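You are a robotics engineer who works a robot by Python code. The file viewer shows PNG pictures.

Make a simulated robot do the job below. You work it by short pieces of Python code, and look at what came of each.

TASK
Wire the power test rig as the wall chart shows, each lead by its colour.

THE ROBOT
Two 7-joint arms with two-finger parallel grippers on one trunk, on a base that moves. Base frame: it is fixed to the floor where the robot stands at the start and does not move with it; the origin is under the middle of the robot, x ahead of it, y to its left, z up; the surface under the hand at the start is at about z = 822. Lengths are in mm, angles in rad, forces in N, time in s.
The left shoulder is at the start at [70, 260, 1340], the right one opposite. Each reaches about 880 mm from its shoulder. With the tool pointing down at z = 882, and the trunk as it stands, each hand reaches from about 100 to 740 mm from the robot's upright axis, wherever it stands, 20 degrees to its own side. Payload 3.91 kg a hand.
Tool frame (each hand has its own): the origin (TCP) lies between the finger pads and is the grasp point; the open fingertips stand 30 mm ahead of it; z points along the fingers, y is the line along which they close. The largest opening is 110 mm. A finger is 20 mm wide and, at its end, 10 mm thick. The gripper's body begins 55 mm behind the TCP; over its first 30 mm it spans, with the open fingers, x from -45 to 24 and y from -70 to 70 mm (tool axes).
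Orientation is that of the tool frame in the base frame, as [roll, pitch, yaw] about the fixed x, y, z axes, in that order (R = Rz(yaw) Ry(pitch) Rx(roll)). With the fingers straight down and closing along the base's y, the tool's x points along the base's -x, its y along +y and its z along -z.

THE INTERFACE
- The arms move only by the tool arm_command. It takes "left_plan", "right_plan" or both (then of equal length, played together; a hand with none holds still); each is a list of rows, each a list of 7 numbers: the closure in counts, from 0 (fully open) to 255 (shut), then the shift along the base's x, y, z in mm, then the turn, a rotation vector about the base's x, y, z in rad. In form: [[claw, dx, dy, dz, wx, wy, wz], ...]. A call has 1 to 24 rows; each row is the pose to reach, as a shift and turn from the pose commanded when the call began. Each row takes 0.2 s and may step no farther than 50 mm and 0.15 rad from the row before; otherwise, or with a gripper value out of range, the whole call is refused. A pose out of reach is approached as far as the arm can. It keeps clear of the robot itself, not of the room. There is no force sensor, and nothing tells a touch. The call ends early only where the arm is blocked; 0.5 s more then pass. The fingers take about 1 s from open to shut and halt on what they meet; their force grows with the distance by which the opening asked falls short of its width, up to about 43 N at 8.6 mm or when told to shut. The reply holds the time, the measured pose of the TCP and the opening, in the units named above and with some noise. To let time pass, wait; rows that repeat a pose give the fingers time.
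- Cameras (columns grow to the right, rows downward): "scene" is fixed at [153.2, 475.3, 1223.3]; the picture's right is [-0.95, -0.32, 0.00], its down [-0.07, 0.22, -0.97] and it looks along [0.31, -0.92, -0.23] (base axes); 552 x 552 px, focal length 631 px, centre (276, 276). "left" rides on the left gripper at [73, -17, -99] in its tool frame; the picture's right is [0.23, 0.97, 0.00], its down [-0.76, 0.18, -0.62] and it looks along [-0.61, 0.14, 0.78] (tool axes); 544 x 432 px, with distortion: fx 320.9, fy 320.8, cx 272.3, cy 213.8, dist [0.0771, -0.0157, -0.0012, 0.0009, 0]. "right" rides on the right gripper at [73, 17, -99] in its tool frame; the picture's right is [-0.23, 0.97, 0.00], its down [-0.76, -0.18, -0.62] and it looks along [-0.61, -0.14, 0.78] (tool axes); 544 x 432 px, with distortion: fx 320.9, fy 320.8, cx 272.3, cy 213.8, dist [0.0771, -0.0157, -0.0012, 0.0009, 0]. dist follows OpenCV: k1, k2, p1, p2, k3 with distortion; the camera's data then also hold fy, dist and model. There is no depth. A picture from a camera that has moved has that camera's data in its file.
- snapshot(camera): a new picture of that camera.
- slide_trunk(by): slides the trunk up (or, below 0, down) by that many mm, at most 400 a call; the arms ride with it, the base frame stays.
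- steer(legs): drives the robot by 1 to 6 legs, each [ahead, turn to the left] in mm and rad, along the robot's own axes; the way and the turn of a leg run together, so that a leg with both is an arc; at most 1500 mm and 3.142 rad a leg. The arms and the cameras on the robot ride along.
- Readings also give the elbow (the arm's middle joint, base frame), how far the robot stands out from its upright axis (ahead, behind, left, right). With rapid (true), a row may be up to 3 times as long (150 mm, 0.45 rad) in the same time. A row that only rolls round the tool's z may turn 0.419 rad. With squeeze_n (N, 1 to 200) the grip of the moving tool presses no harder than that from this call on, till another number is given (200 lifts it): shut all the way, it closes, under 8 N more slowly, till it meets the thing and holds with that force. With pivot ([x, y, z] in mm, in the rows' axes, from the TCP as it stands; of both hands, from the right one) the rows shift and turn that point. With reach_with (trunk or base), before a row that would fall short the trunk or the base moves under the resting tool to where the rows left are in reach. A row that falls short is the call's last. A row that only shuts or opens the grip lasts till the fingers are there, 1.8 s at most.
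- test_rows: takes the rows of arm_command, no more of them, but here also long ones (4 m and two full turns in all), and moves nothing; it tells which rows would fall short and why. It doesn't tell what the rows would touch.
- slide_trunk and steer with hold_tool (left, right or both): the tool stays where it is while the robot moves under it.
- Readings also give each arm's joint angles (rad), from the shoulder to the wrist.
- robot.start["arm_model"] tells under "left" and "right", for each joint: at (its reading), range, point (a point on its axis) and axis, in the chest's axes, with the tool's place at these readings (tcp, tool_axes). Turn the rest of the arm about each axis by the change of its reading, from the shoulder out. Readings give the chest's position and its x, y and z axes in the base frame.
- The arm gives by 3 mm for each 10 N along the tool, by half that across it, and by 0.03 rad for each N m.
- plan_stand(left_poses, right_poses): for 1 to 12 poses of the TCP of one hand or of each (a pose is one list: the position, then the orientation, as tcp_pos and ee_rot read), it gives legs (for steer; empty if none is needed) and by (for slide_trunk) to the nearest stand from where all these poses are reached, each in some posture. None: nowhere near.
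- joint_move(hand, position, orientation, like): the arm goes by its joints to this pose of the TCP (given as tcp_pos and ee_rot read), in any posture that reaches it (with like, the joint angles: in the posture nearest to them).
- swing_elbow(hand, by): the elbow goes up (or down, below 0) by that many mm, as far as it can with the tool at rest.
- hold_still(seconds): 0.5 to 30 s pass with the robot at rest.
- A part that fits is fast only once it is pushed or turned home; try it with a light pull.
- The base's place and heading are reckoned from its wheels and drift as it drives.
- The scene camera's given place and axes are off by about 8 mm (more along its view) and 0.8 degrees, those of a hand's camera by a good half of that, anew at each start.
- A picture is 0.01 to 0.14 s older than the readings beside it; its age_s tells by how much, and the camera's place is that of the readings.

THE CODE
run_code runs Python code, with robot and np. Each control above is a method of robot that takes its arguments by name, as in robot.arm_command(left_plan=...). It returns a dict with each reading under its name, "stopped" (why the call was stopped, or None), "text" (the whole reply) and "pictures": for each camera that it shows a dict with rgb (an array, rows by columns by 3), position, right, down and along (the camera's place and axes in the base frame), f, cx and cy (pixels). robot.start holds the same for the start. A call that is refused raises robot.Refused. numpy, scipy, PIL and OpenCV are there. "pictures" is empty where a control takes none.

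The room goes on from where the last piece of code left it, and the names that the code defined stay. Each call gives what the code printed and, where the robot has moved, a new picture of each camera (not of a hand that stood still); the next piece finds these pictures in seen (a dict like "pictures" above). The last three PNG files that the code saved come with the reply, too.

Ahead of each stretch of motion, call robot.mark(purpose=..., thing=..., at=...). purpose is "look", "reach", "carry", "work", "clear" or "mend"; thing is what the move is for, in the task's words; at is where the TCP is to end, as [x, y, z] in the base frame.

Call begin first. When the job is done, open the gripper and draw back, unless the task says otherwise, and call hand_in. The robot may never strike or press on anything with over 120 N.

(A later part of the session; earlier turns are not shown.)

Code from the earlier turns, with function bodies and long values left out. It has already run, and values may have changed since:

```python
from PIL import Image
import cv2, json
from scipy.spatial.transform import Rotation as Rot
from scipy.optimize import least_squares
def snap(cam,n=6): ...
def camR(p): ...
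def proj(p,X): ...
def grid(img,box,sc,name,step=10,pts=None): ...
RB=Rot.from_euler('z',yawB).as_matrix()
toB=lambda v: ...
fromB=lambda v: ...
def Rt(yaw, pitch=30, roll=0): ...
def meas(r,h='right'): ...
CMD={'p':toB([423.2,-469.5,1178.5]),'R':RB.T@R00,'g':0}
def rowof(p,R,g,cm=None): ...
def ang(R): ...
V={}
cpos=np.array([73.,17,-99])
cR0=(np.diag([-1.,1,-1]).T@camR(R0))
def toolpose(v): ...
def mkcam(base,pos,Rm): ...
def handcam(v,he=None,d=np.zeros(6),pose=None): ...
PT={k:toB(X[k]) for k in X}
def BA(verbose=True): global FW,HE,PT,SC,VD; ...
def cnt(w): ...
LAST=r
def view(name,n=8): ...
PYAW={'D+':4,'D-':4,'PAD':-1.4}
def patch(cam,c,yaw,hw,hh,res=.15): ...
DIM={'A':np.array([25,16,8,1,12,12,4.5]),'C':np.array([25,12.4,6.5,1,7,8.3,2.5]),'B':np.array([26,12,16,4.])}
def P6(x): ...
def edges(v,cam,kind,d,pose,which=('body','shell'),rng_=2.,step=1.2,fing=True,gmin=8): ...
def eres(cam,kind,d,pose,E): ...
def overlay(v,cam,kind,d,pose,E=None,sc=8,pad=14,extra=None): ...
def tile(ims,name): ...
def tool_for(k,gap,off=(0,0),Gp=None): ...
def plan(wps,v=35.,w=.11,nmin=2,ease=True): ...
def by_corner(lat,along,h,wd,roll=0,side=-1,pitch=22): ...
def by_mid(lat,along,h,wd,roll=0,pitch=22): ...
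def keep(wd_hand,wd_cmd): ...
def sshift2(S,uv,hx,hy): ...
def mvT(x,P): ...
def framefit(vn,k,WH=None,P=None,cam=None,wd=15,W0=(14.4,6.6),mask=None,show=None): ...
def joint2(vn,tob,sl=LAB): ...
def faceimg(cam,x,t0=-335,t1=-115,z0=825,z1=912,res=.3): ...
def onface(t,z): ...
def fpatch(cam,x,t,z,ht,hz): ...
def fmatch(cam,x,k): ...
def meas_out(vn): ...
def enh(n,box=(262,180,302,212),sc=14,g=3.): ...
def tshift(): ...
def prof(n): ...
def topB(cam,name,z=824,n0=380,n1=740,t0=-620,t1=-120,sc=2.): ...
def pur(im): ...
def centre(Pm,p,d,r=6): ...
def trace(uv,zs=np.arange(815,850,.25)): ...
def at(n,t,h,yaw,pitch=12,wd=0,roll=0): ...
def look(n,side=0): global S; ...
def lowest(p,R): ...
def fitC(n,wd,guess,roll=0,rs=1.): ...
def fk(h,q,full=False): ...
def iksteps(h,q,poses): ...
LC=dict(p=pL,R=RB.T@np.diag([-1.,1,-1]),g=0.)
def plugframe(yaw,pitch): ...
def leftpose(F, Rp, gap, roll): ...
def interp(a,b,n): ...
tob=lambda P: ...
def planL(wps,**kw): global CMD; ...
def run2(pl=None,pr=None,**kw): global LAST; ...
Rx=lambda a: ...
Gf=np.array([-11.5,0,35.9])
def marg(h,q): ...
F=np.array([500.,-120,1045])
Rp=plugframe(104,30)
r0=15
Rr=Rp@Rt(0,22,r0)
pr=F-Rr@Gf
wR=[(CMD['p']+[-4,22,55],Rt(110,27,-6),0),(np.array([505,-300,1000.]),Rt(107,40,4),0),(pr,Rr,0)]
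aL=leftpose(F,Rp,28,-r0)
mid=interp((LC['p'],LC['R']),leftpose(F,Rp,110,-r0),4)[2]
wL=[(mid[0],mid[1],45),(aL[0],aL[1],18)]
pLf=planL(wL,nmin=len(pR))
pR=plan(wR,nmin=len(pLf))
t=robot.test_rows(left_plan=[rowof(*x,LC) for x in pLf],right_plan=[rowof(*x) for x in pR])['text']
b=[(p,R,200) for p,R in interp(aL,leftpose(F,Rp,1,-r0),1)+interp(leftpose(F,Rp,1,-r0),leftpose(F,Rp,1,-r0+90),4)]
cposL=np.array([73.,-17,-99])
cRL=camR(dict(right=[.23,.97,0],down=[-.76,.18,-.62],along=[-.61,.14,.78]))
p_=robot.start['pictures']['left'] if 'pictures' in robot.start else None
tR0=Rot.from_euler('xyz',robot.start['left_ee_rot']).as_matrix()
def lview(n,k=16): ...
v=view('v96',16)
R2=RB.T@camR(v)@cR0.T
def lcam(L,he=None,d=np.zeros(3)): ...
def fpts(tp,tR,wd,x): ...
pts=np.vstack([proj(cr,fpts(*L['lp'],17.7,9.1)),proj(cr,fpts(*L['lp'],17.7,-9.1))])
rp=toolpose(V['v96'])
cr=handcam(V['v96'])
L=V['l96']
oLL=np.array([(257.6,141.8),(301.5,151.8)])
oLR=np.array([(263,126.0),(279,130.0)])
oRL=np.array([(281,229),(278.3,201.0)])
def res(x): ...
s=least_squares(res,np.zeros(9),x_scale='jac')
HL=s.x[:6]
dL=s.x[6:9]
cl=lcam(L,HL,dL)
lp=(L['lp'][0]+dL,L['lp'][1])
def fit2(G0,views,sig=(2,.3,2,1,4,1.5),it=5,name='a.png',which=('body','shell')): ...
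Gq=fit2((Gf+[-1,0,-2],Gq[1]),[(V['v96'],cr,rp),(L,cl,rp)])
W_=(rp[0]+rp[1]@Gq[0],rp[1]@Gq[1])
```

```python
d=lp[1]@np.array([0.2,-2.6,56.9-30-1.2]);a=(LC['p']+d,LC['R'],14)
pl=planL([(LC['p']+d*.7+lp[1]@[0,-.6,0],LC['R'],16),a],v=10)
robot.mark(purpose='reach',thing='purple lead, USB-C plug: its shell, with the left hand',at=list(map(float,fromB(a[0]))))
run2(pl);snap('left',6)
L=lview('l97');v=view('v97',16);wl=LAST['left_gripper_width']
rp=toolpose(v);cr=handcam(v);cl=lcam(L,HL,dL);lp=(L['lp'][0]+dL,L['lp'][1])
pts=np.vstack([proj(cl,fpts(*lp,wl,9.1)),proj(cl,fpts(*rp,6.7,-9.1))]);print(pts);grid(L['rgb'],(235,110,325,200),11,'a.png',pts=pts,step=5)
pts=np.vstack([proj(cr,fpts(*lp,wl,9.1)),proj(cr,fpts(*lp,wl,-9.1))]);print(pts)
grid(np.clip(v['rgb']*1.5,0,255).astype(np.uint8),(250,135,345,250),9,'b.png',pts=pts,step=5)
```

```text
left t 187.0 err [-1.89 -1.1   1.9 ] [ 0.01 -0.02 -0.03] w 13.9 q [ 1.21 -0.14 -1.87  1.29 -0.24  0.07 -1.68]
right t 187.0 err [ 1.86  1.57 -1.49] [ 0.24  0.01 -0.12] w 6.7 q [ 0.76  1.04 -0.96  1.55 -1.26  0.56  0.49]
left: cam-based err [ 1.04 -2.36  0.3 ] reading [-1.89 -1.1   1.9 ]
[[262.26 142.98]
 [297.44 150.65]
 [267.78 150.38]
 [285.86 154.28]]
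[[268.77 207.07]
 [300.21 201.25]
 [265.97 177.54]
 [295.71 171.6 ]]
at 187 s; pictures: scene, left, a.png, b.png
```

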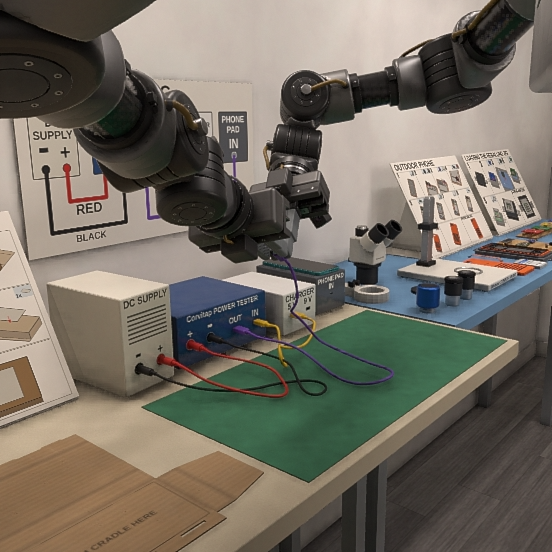

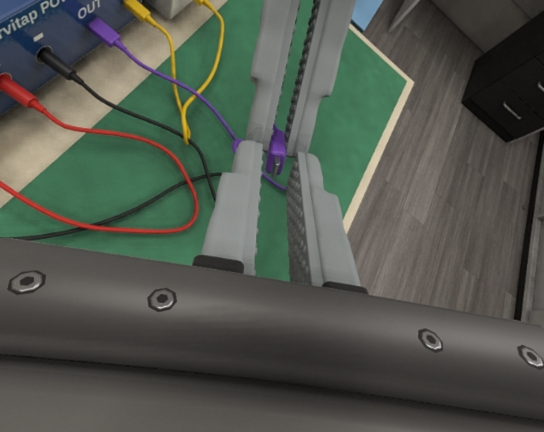

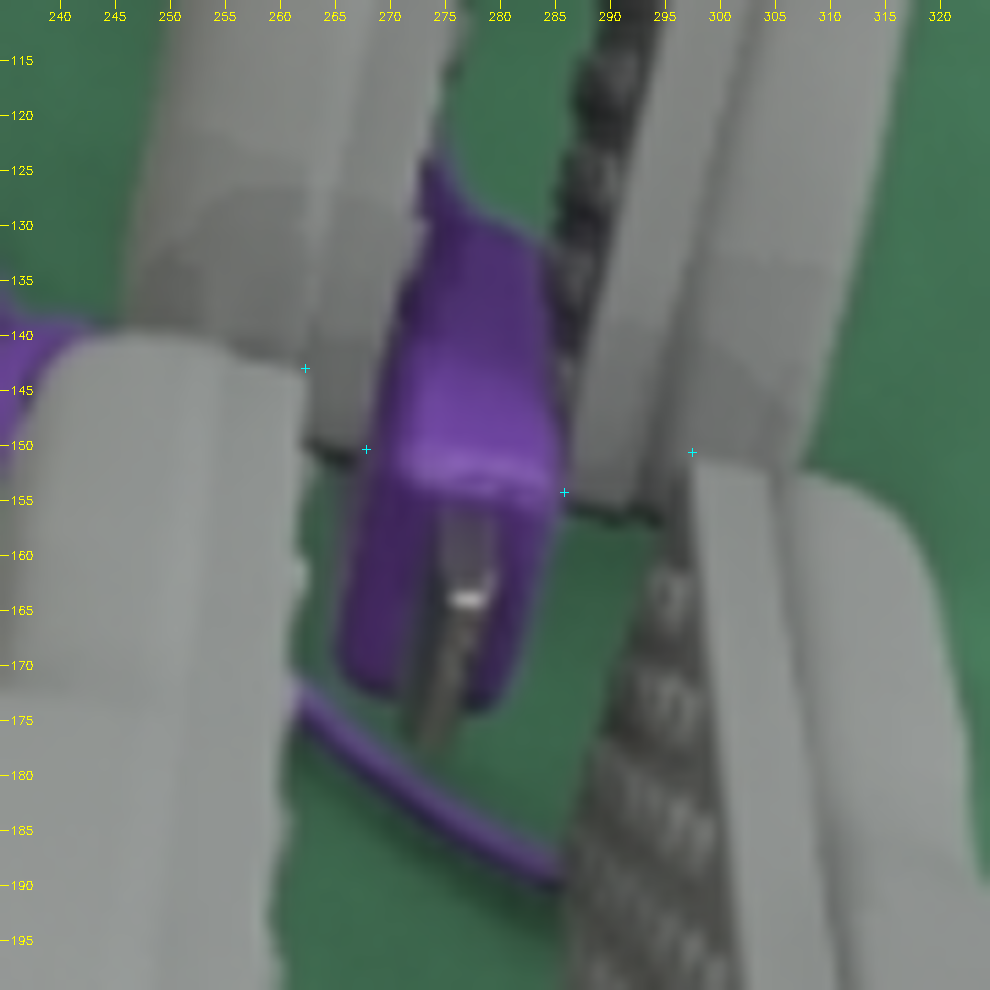

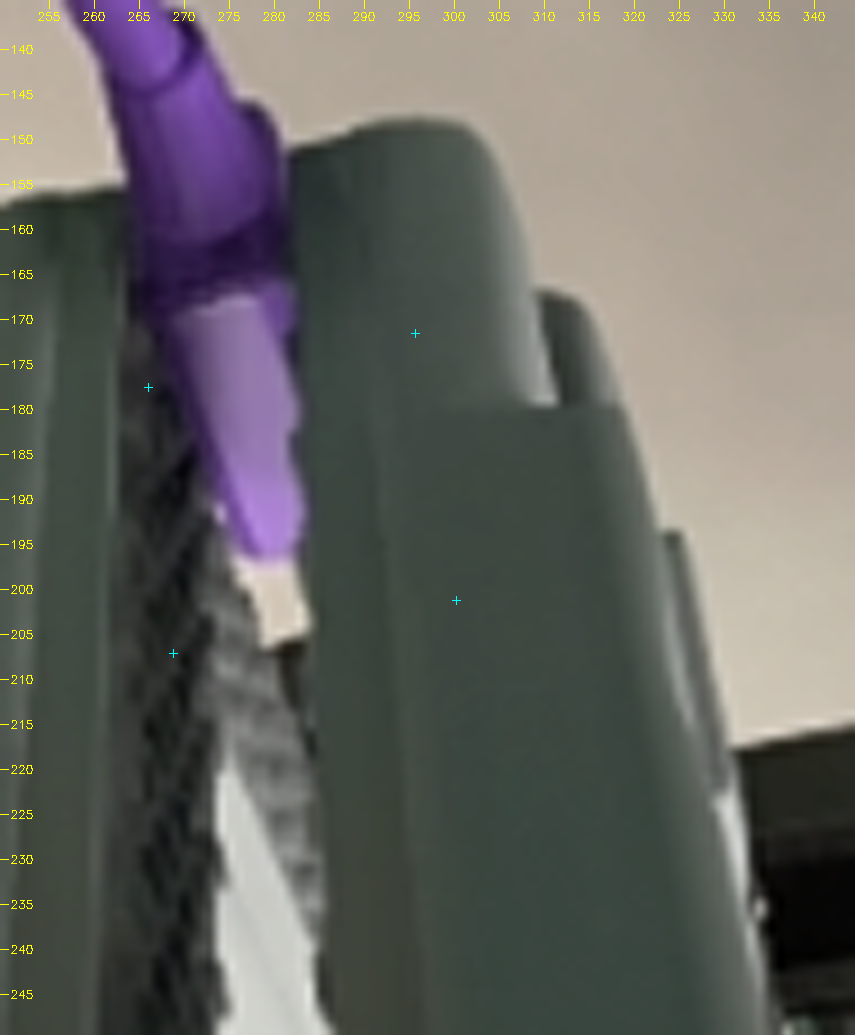

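```python
W_=(rp[0]+rp[1]@Gq[0],rp[1]@Gq[1]);print('plug front in the left tool',lp[1].T@(W_[0]-lp[0]))
robot.mark(purpose='reach',thing='purple lead, USB-C plug: its shell, with the left hand',at=list(map(float,fromB(LC['p']))))
run2([(LC['p'],LC['R'],255)]);snap('left',4)
L=lview('l98');v=view('v98',12)
grid(L['rgb'],(235,110,325,200),11,'a.png',step=5);grid(np.clip(v['rgb']*1.5,0,255).astype(np.uint8),(250,135,345,250),9,'b.png',step=5)
```

```text
plug front in the left tool [ 0.24  0.58 31.55]
left t 187.8 err [-1.69 -1.34  1.8 ] [0.12 0.12 0.15] w 1.2 q [ 1.21 -0.14 -1.87  1.29 -0.24  0.08 -1.68]
right t 187.8 err [ 2.12  1.45 -1.59] [ 0.08 -0.08 -0.21] w 6.7 q [ 0.76  1.04 -0.96  1.56 -1.26  0.56  0.49]
left: cam-based err [ 1.21 -2.61  0.14] reading [-1.69 -1.34  1.8 ]
at 188 s; pictures: scene, left, a.png, b.png
```

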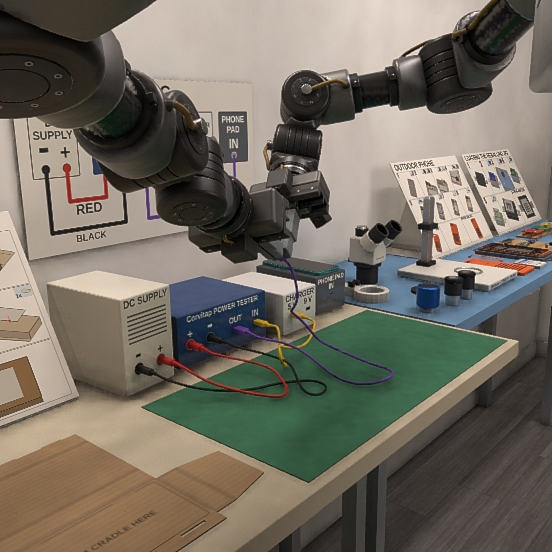

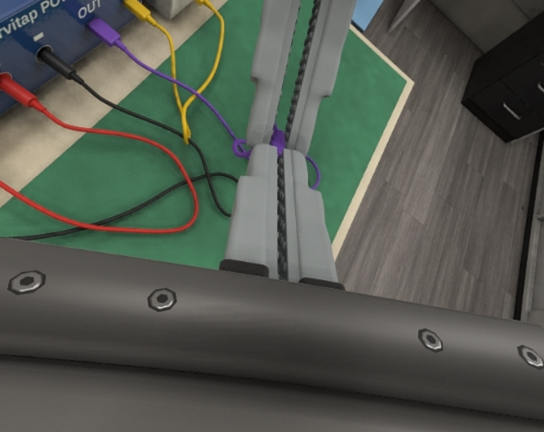

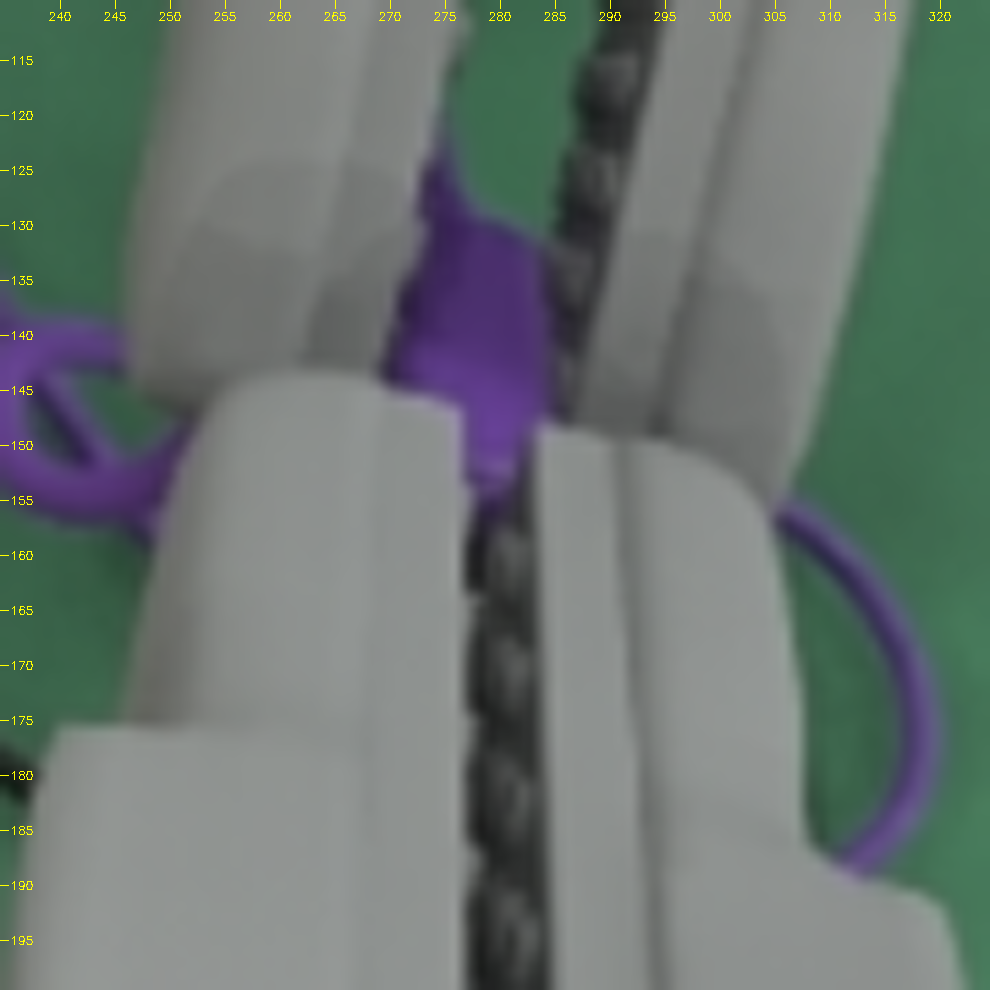

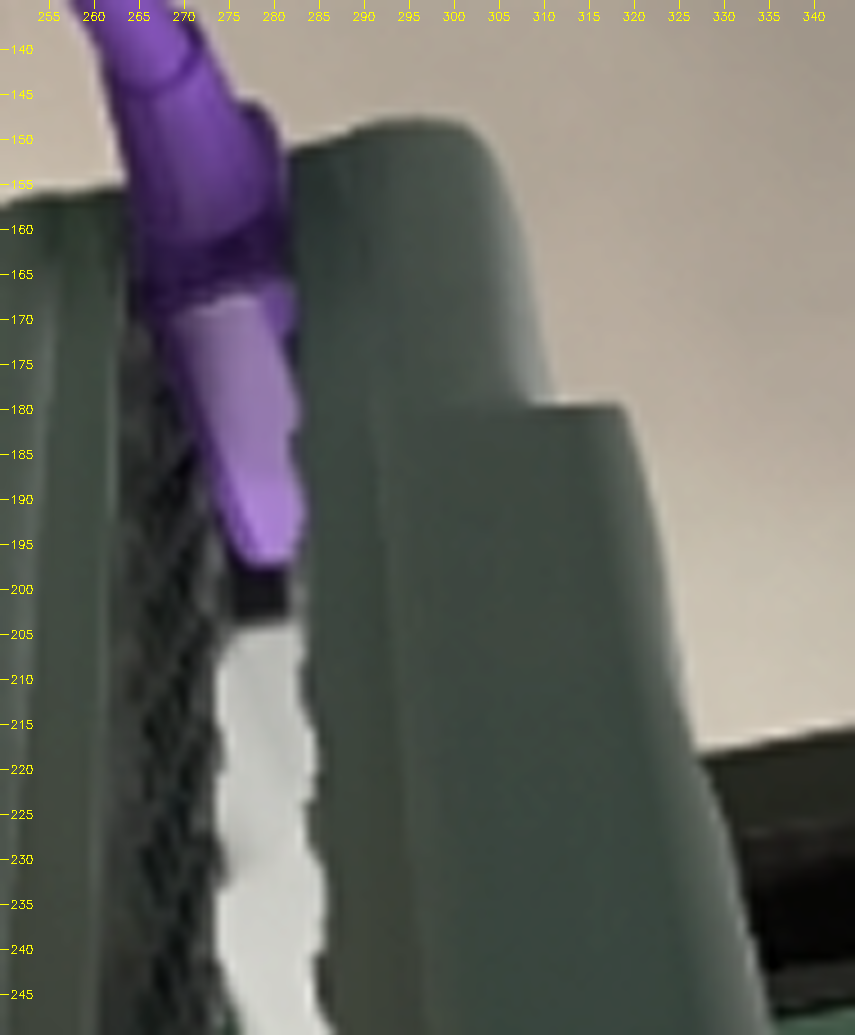

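```python
a=leftpose(F,Rp,1,-r0);b=leftpose(F,Rp,1,-r0+90);rv=Rot.from_matrix(b[1]@a[1].T).as_rotvec();print(rv/np.linalg.norm(rv),LC['R'][:,2])
pl=[(LC['p'],Rot.from_rotvec(rv*s).as_matrix()@LC['R'],255) for s in(.1,.28,.5,.72,.9,1.)]
t=robot.test_rows(left_plan=[rowof(*x,LC) for x in pl])['text'];print(t)
if t.strip()=='every row is in reach':
    robot.mark(purpose='work',thing='purple lead, USB-C plug: turn it flat between the hands',at=list(map(float,fromB(LC['p']))))
    run2(None,[(CMD['p'],CMD['R'],cnt(24))]);run2(pl);snap('right',4)
    L=lview('l99');v=view('v99',16)
    grid(L['rgb'],(200,90,360,220),6,'a.png');grid(np.clip(v['rgb']*1.3,0,255).astype(np.uint8),(220,115,340,235),8,'b.png')
```

```text
[ 0.21 -0.84 -0.5 ] [ 0.21 -0.84 -0.5 ]
every row is in reach
left t 188.4 err [-1.59 -1.3   1.5 ] [ 0.14  0.09 -0.03] w 1.2 q [ 1.21 -0.14 -1.87  1.29 -0.24  0.08 -1.68]
right t 188.4 err [ 0.52 -0.24 -1.49] [ 0.08 -0.08 -0.21] w 23.9 q [ 0.76  1.04 -0.96  1.55 -1.26  0.56  0.49]
left t 190.1 err [-0.48 -1.41  0.6 ] [ 0.17 -0.06 -0.24] w 1.2 q [ 1.4  -0.25 -2.28  1.29  0.15  0.09 -2.92]
right t 190.1 err [ 0.58 -0.11 -1.49] [ 0.13 -0.08 -0.21] w 23.9 q [ 0.76  1.04 -0.96  1.55 -1.26  0.56  0.48]
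left: cam-based err [ 0.85 -3.13 -0.98] reading [-0.48 -1.41  0.6 ]
at 190 s; pictures: scene, right, left, a.png, b.png
```

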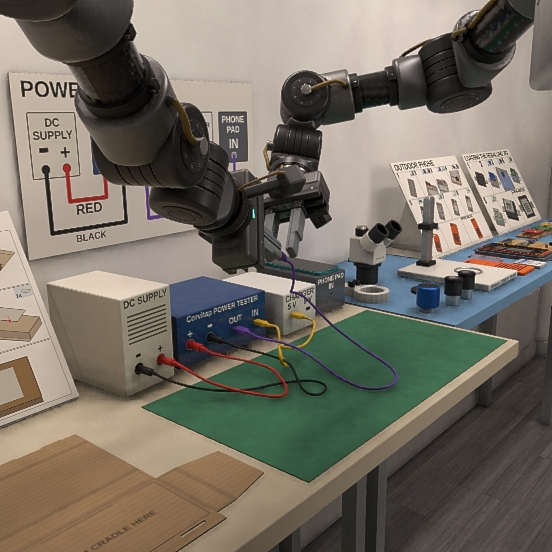

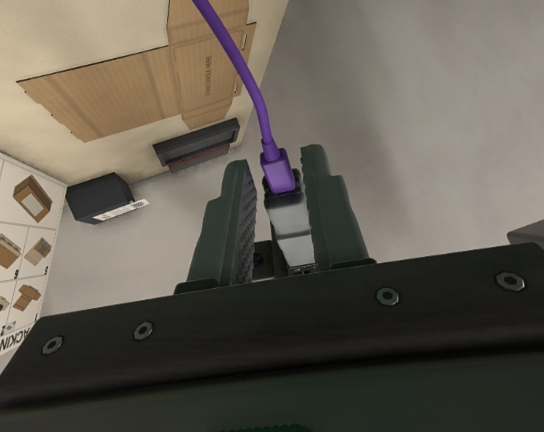

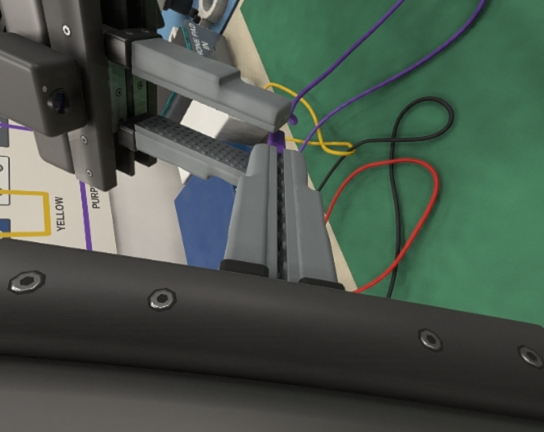

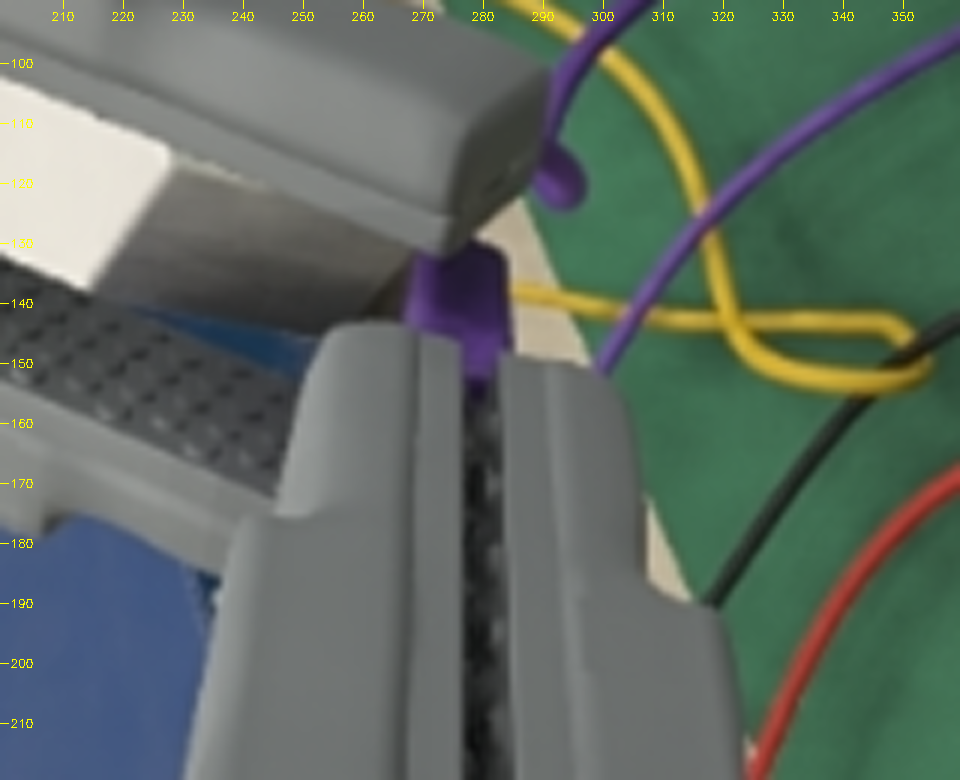

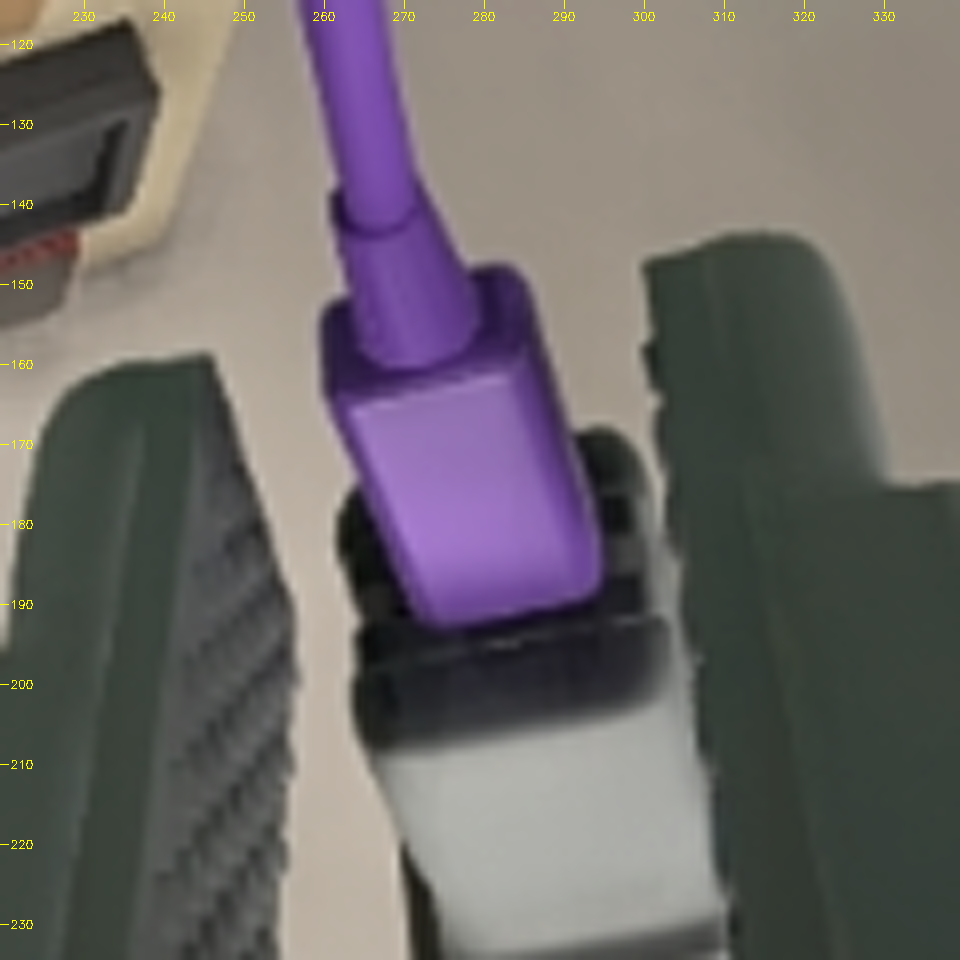

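```python
rp=toolpose(V['v99']);cr=handcam(V['v99'])
Gn=fit2((np.array([-13.,0,34.]),Rt(0,22).T),[(V['v99'],cr,rp)],sig=(1.5,2,1.5,2,2,3),which=('body',))
print(Rot.from_matrix(Rt(0,22)@Gn[1]).as_euler('ZYX',degrees=True))
print('centre of body in the tool',Gn[0]-13*Gn[1][:,0])
```

```text
dx [ 0.82  0.3  -1.02  0.47 -2.23  0.54] sd [0.85 0.12 0.67 0.38 0.88 1.54] G [-13.18   0.4   35.72]
[0.47 2.23 0.54]
centre of body in the tool [-1.33  0.3  30.39]
at 190 s; pictures: a.png
```

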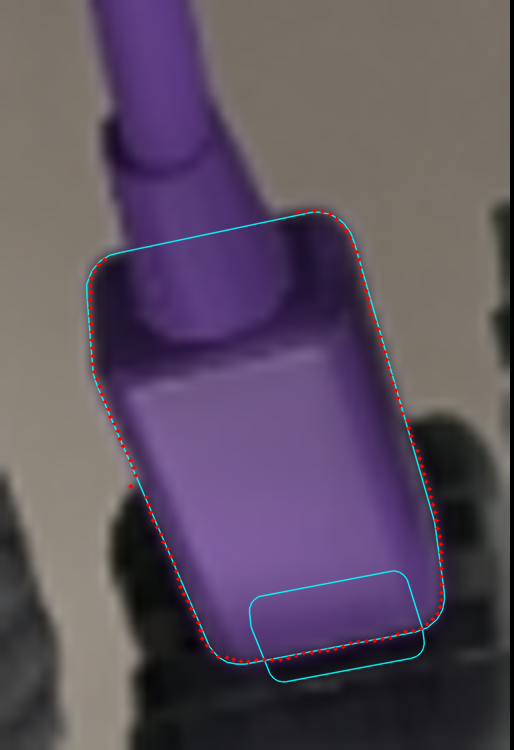

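```python
robot.mark(purpose='reach',thing='purple lead, USB-C plug',at=list(map(float,fromB(CMD['p']))))
run2(None,[(CMD['p'],CMD['R'],255)])
if 10.3<LAST['right_gripper_width']<12.3:
    back=LC['p']-LC['R'][:,2]*24
    robot.mark(purpose='clear',thing='purple lead, USB-C plug: left hand lets go',at=list(map(float,fromB(back))))
    run2([(LC['p'],LC['R'],cnt(24))]+[(LC['p']-LC['R'][:,2]*s,LC['R'],cnt(24)) for s in(8,18,24)]);snap('left',4)
L=lview('l100',24);v=view('v100',24)
grid(L['rgb'],(210,75,330,185),8,'a.png');grid(np.clip(v['rgb']*1.3,0,255).astype(np.uint8),(220,115,340,235),8,'b.png')
```

```text
left t 190.9 err [-0.15 -1.71  0.7 ] [ 0.14  0.17 -0.09] w 1.2 q [ 1.4  -0.25 -2.28  1.28  0.15  0.09 -2.92]
right t 190.9 err [ 0.   -0.01 -1.79] [ 0.19 -0.04 -0.16] w 10.8 q [ 0.76  1.04 -0.96  1.55 -1.25  0.56  0.48]
left t 192.4 err [-0.91 -1.92 -1.4 ] [ 0.14  0.17 -0.09] w 24.0 q [ 1.44 -0.19 -2.27  1.37  0.16  0.07 -2.92]
right t 192.4 err [ 0.24 -0.34 -1.79] [ 0.13 -0.04 -0.16] w 10.8 q [ 0.76  1.04 -0.96  1.55 -1.26  0.56  0.48]
left: cam-based err [ 0.08 -1.36 -1.16] reading [-0.91 -1.92 -1.4 ]
at 192 s; pictures: scene, right, left, a.png, b.png
```

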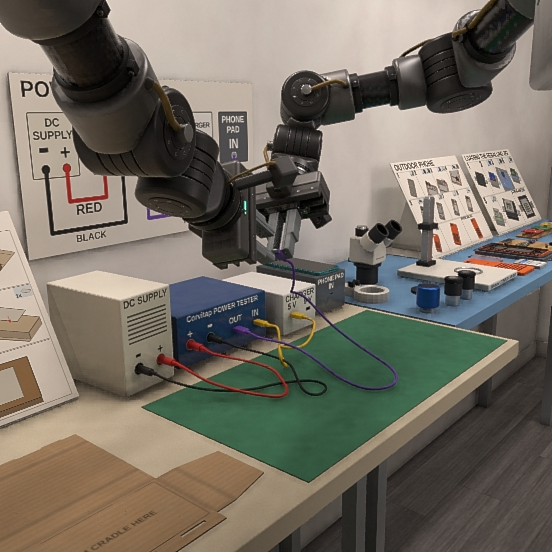

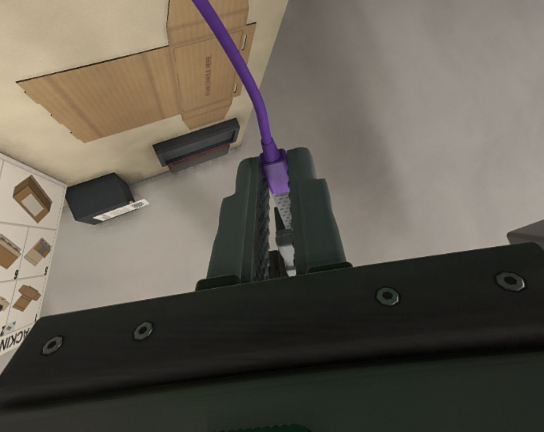

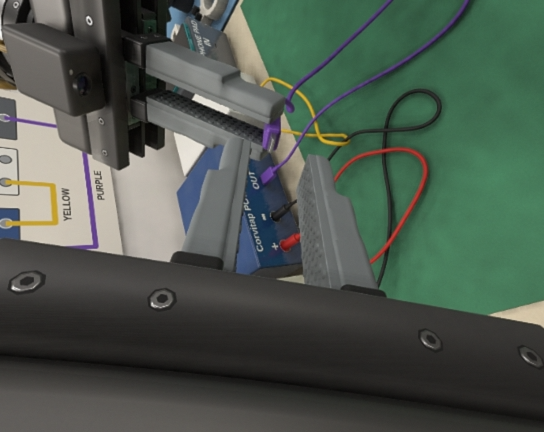

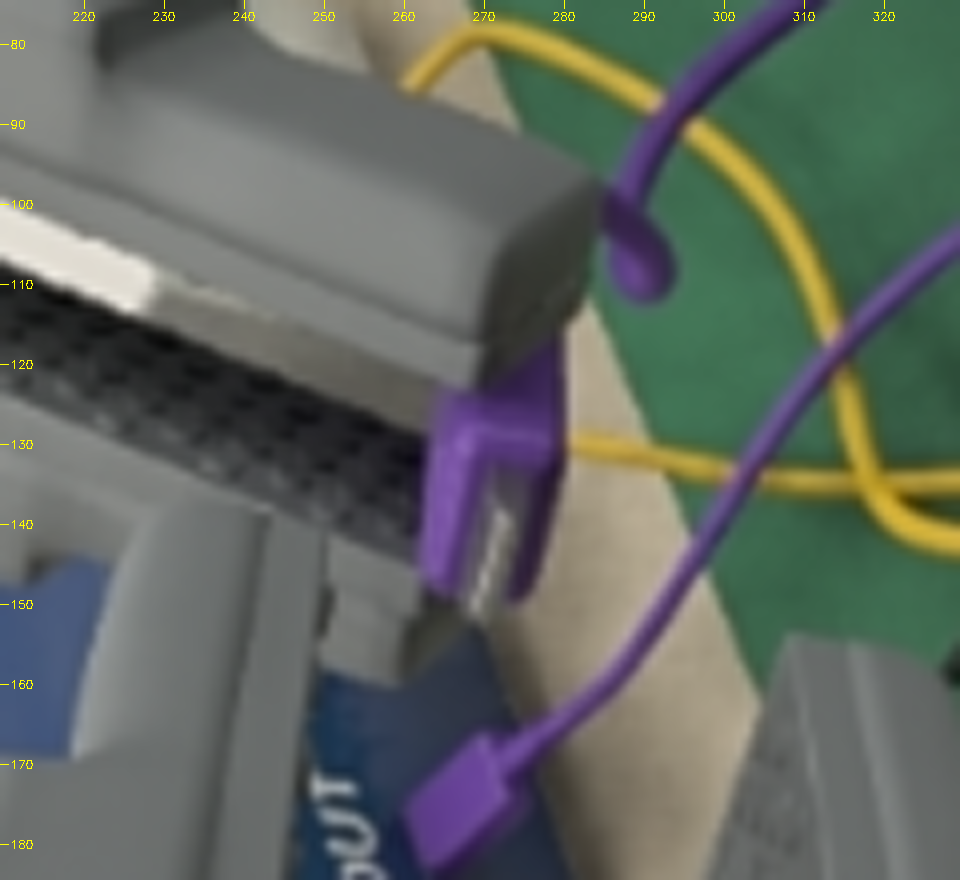

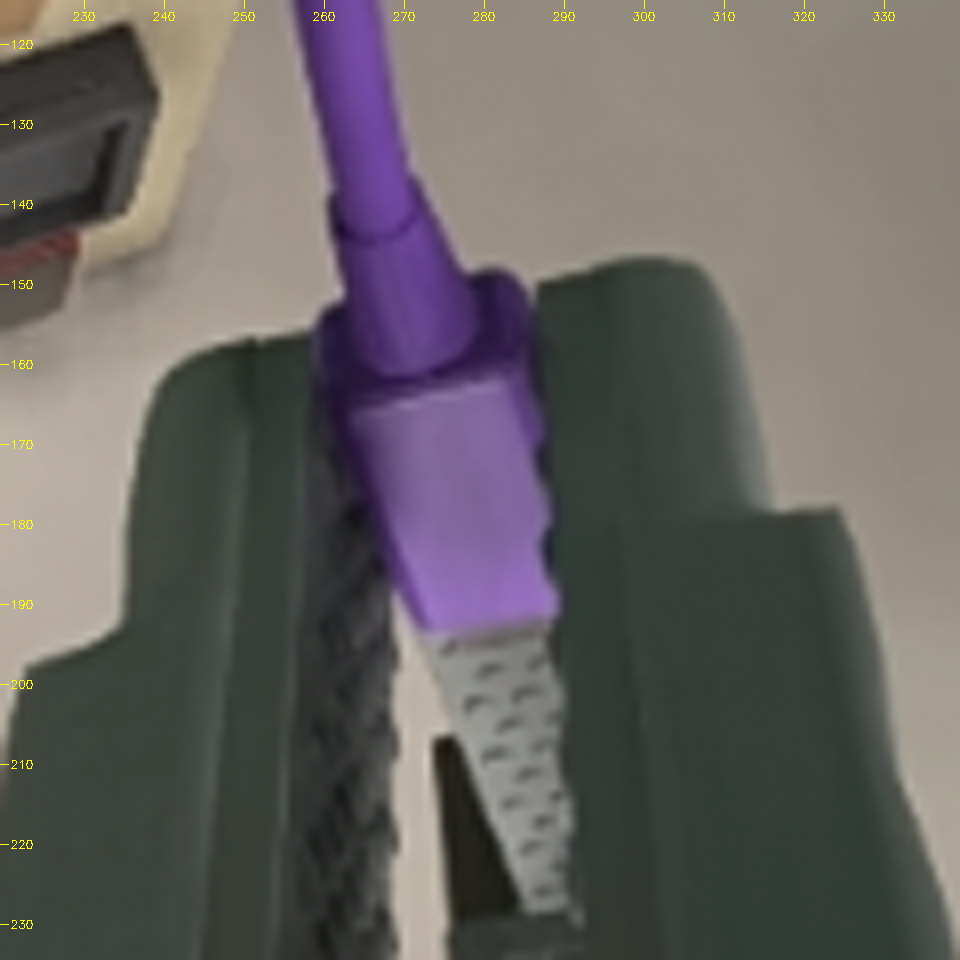

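```python
rp=toolpose(V['v100']);cr=handcam(V['v100']);L=V['l100']
def rf(x,y,z): return rp[0]+rp[1]@np.array([x,y,z])
def res(d):
    c=lcam(L,HL,dL+d);return np.r_[d/1.2,(proj(c,rf(-9.1,6.4,30))-[269.3,123.2])/.3]
s=least_squares(res,np.zeros(3));print(s.x);cl=lcam(L,HL,dL+s.x)
pts=[proj(cl,rf(*q)) for q in[(-9.1,6.4,30),(9.1,6.4,30),(9.1,15,30),(-9.1,15,30),(-9.1,6.4,0),(-9.1,-6.4,30),(-9.1,-15,30),(-9.1,-6.4,0)]]
grid(L['rgb'],(210,75,330,185),8,'c.png',pts=pts)
Gn2=fit2((np.array([-13.,0.2,35.]),Rt(0,22).T),[(V['v100'],cr,rp),(L,cl,rp)],sig=(2,.5,2,1,3,2),which=('body',))
print(Rot.from_matrix(Rt(0,22)@Gn2[1]).as_euler('ZYX',degrees=True))
Image.fromarray(np.hstack([cv2.resize(V[n]['rgb'][130:210,245:305],None,fx=10,fy=10,interpolation=cv2.INTER_CUBIC) for n in('v15','v100')])).save('b.png')
```

```text
[-1.36 -1.67  0.52]
dx [ 0.03  0.05  0.63 -0.3  -0.15 -0.35] sd [0.2  0.22 0.08 0.94 0.45 0.9 ] G [-13.25   0.18  34.46]
[-0.3   0.15 -0.35]
at 192 s; pictures: c.png, a.png, b.png
```

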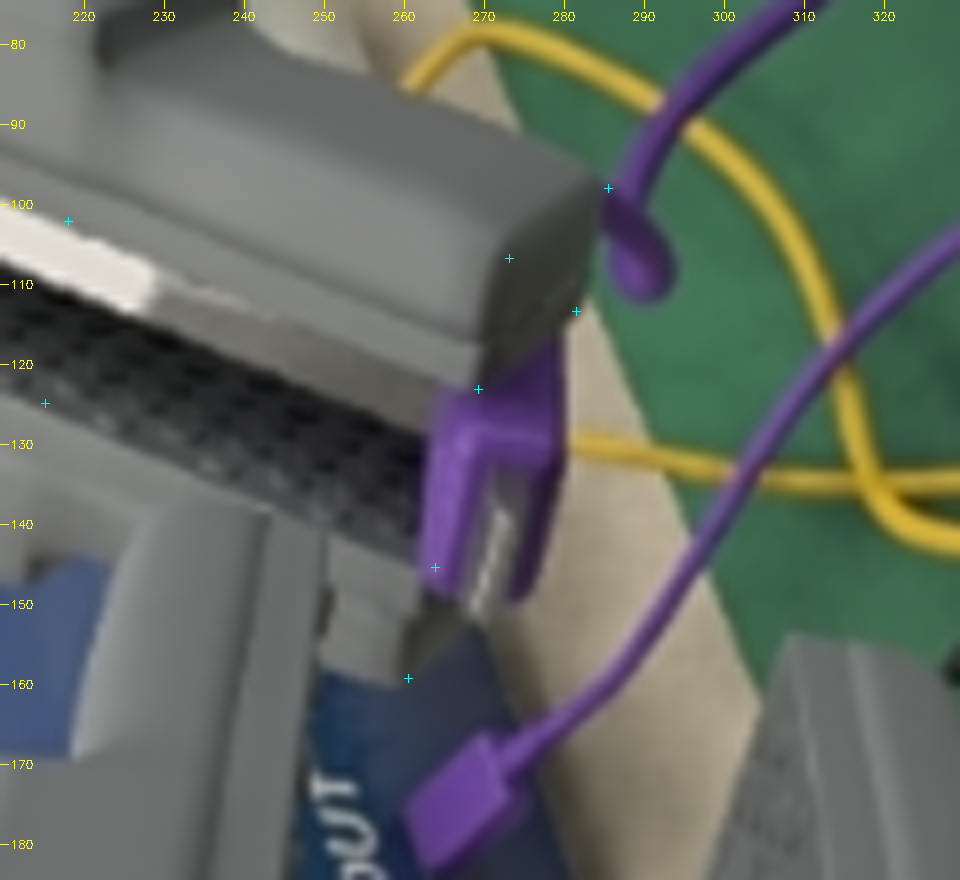

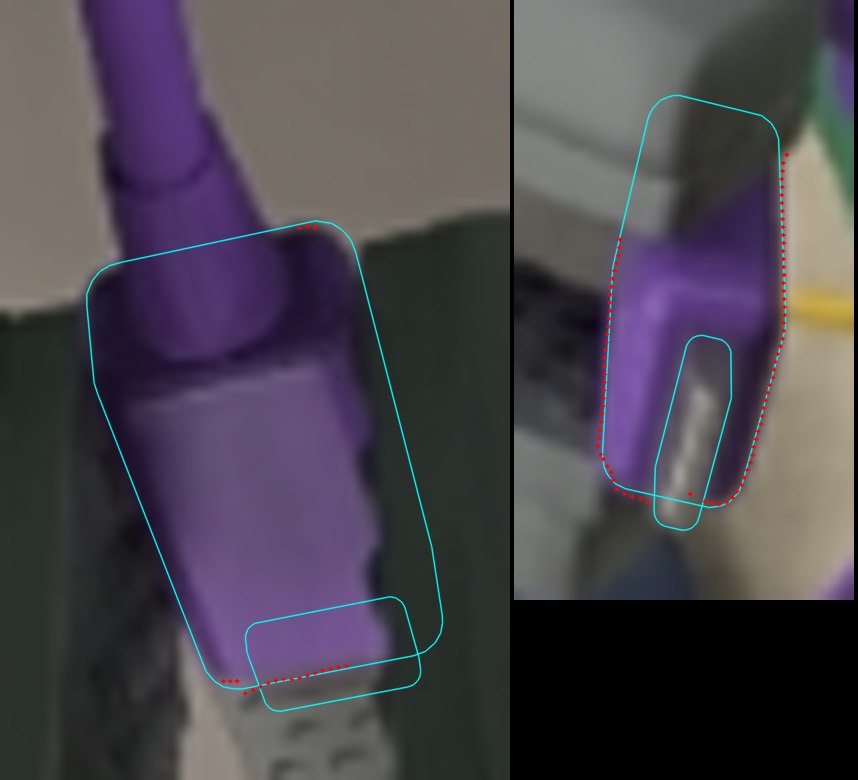

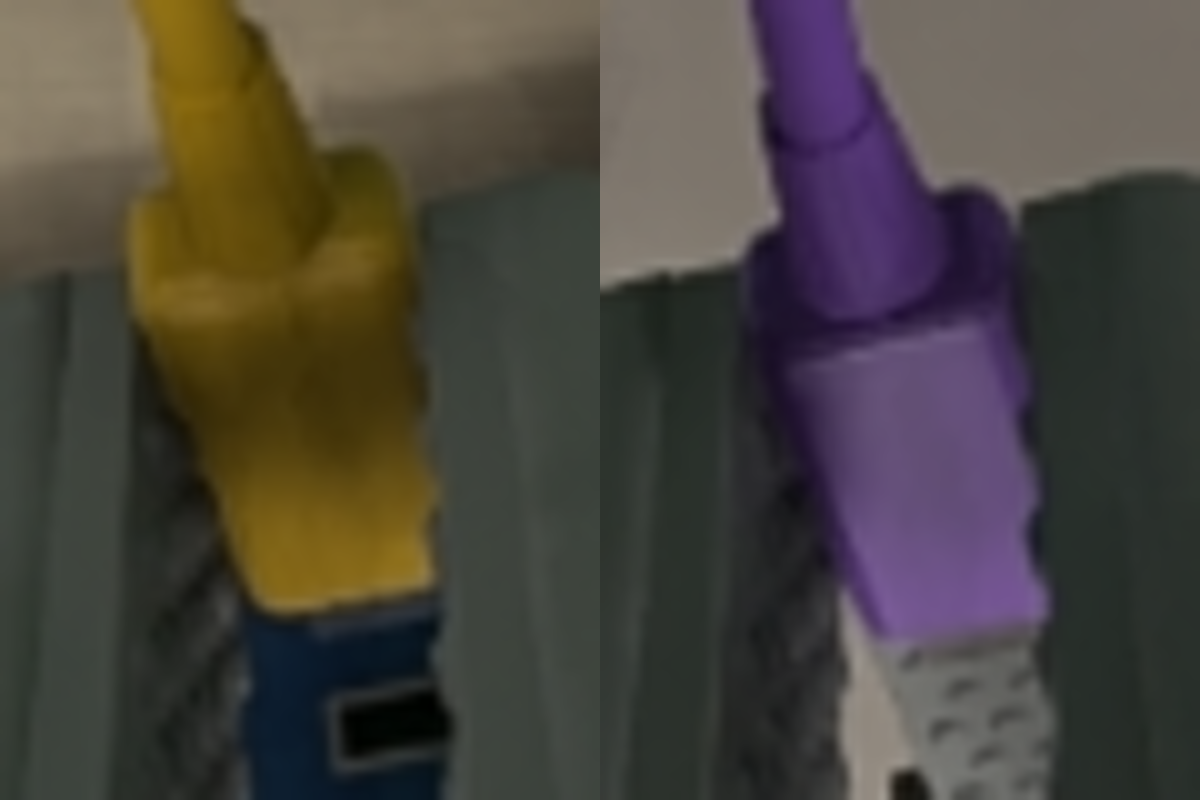

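```python
G=(np.array([-13.2,0.15,34.65]),Rt(0,22).T@Rot.from_euler('ZYX',[0,.5,-.2],degrees=True).as_matrix())
pT,RT=tool_for('PAD',19);print(pT,ang(RT))
wR=[(np.array([505,-290,1000.]),Rt(100,38,6),0),(np.array([545,-450,935.]),Rt(58,26,0),0),(np.array([620,-526,898.]),Rt(10,22.5,0),0),(pT,RT,0)]
park=(toB([455,-20,1285.]),RB.T@np.diag([-1.,1,-1]))
b0=(LC['p']-LC['R'][:,2]*70+[0,0,15],LC['R']);mid=interp(b0,park,2)[0]
wL=[(b0[0],b0[1],30),(mid[0],mid[1],45),(park[0],park[1],60)]
pR=plan(wR,nmin=24);pLf=planL(wL,nmin=len(pR));print(len(pR),len(pLf))
t=robot.test_rows(left_plan=[rowof(*x,LC) for x in pLf[:24]],right_plan=[rowof(*x) for x in pR[:24]])['text'];print(t)
if t.strip()=='every row is in reach' and len(pR)==len(pLf)<=24:
    robot.mark(purpose='carry',thing='purple lead, USB-C plug to phone pad IN',at=list(map(float,fromB(pT))))
    run2(pLf,pR)
    v=view('v101',16);cam=handcam(v)
    grid(np.clip(v['rgb']*1.5,0,255).astype(np.uint8),(170,110,450,280),4,'a.png',pts=[proj(cam,PT[k]) for k in('PAD','9Vb')])
```

```text
[ 663.24 -533.56  886.37] [-1.4 22.5  0.2]
24 24
every row is in reach
left t 198.1 err [ 0.69 -1.77 -0.8 ] [0.04 0.14 0.26] w 60.0 q [ 2.41 -0.19 -2.3   1.78 -0.53  0.64 -2.7 ]
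right t 198.1 err [ 0.19 -0.19 -0.77] [ 0.36 -0.03  0.18] w 10.8 q [ 0.44  1.12 -0.9   0.83 -0.61 -0.    1.5 ]
at 198 s; pictures: scene, right, left, a.png
```

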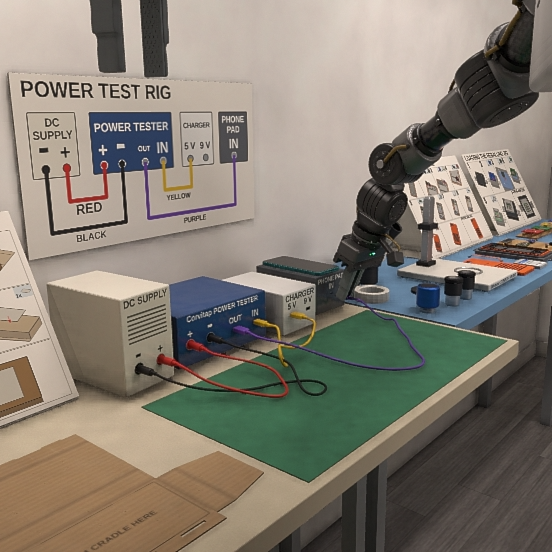

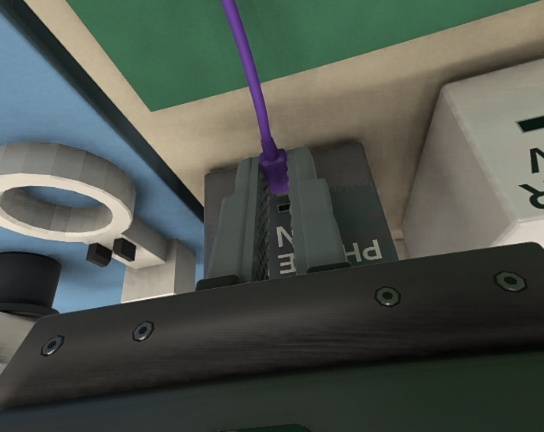

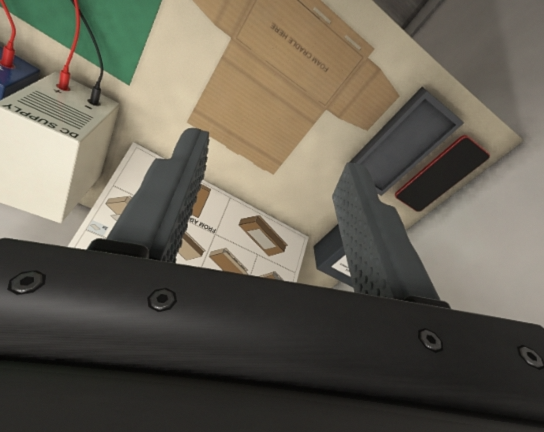

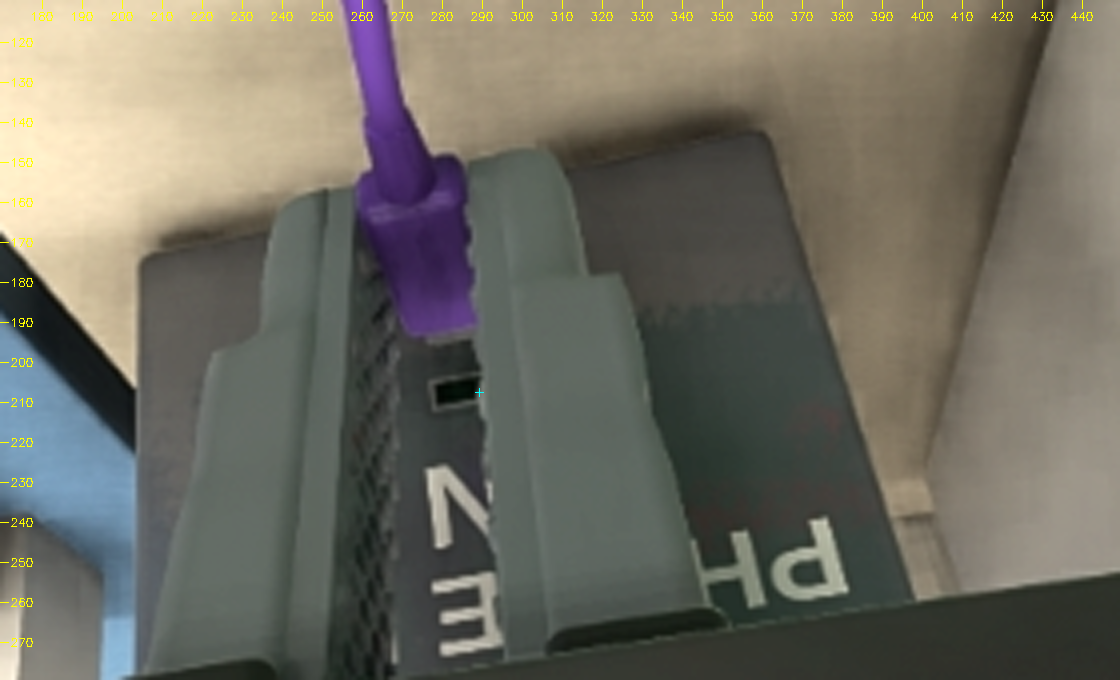

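```python
print(PT.keys())
vis=[]
for n in V:
    if n[0]!='v':continue
    try:
        cm=VD.get(n) or handcam(V[n]);Xc=(PT['PAD']-cm['position'])@camR(cm);uv=proj(cm,PT['PAD'])
        if Xc[2]>0 and abs(Xc[0]/Xc[2])<1 and 8<uv[0]<536 and 8<uv[1]<330-uv[0]*.15: vis.append(n);print(n,uv.round(),round(np.linalg.norm(Xc)),n in VD)
    except Exception as e: pass
ims=[]
for n in vis[:14]:
    im,_,_=patch(VD.get(n) or handcam(V[n]),PT['PAD'],PYAW['PAD'],50,45,.4);im=np.clip(im*1.5,0,255).astype(np.uint8).copy();cv2.putText(im,n,(4,14),0,.5,(255,255,0),1);ims.append(im)
while len(ims)%5: ims.append(0*ims[0])
Image.fromarray(np.vstack([np.hstack(ims[i:i+5]) for i in range(0,len(ims),5)])).save('a.png')
```

```text
dict_keys(['T+', 'T-', 'OUT', 'IN', '5V', '9V', 'PAD', 'red1tip', 'red2tip', 'blk1tip', 'matFL', 'matFR', 'Ttl', 'Ttr', 'Tbl', 'Tbr', 'Ctl', 'Ctr', 'Cbl', 'Cbr', 'Ptl', 'Ptr', 'D+', 'D-', 'Dbr', 'Dbl', 'Dtr', 'yA', 'yC', 'yCr', 'yCf', 'yCt', 'yAr', 'yAf', 'yAt', '9Vb'])
v0 [ 75. 126.] 529 True
v0b [100. 106.] 593 True
v6 [ 67. 269.] 269 True
v7 [ 55. 264.] 261 True
v8 [ 49. 260.] 258 True
v9 [ 41. 256.] 254 True
v10 [ 41. 256.] 254 True
v11 [ 40. 256.] 254 True
v101 [289. 208.] 178 False
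at 198 s; pictures: a.png
```

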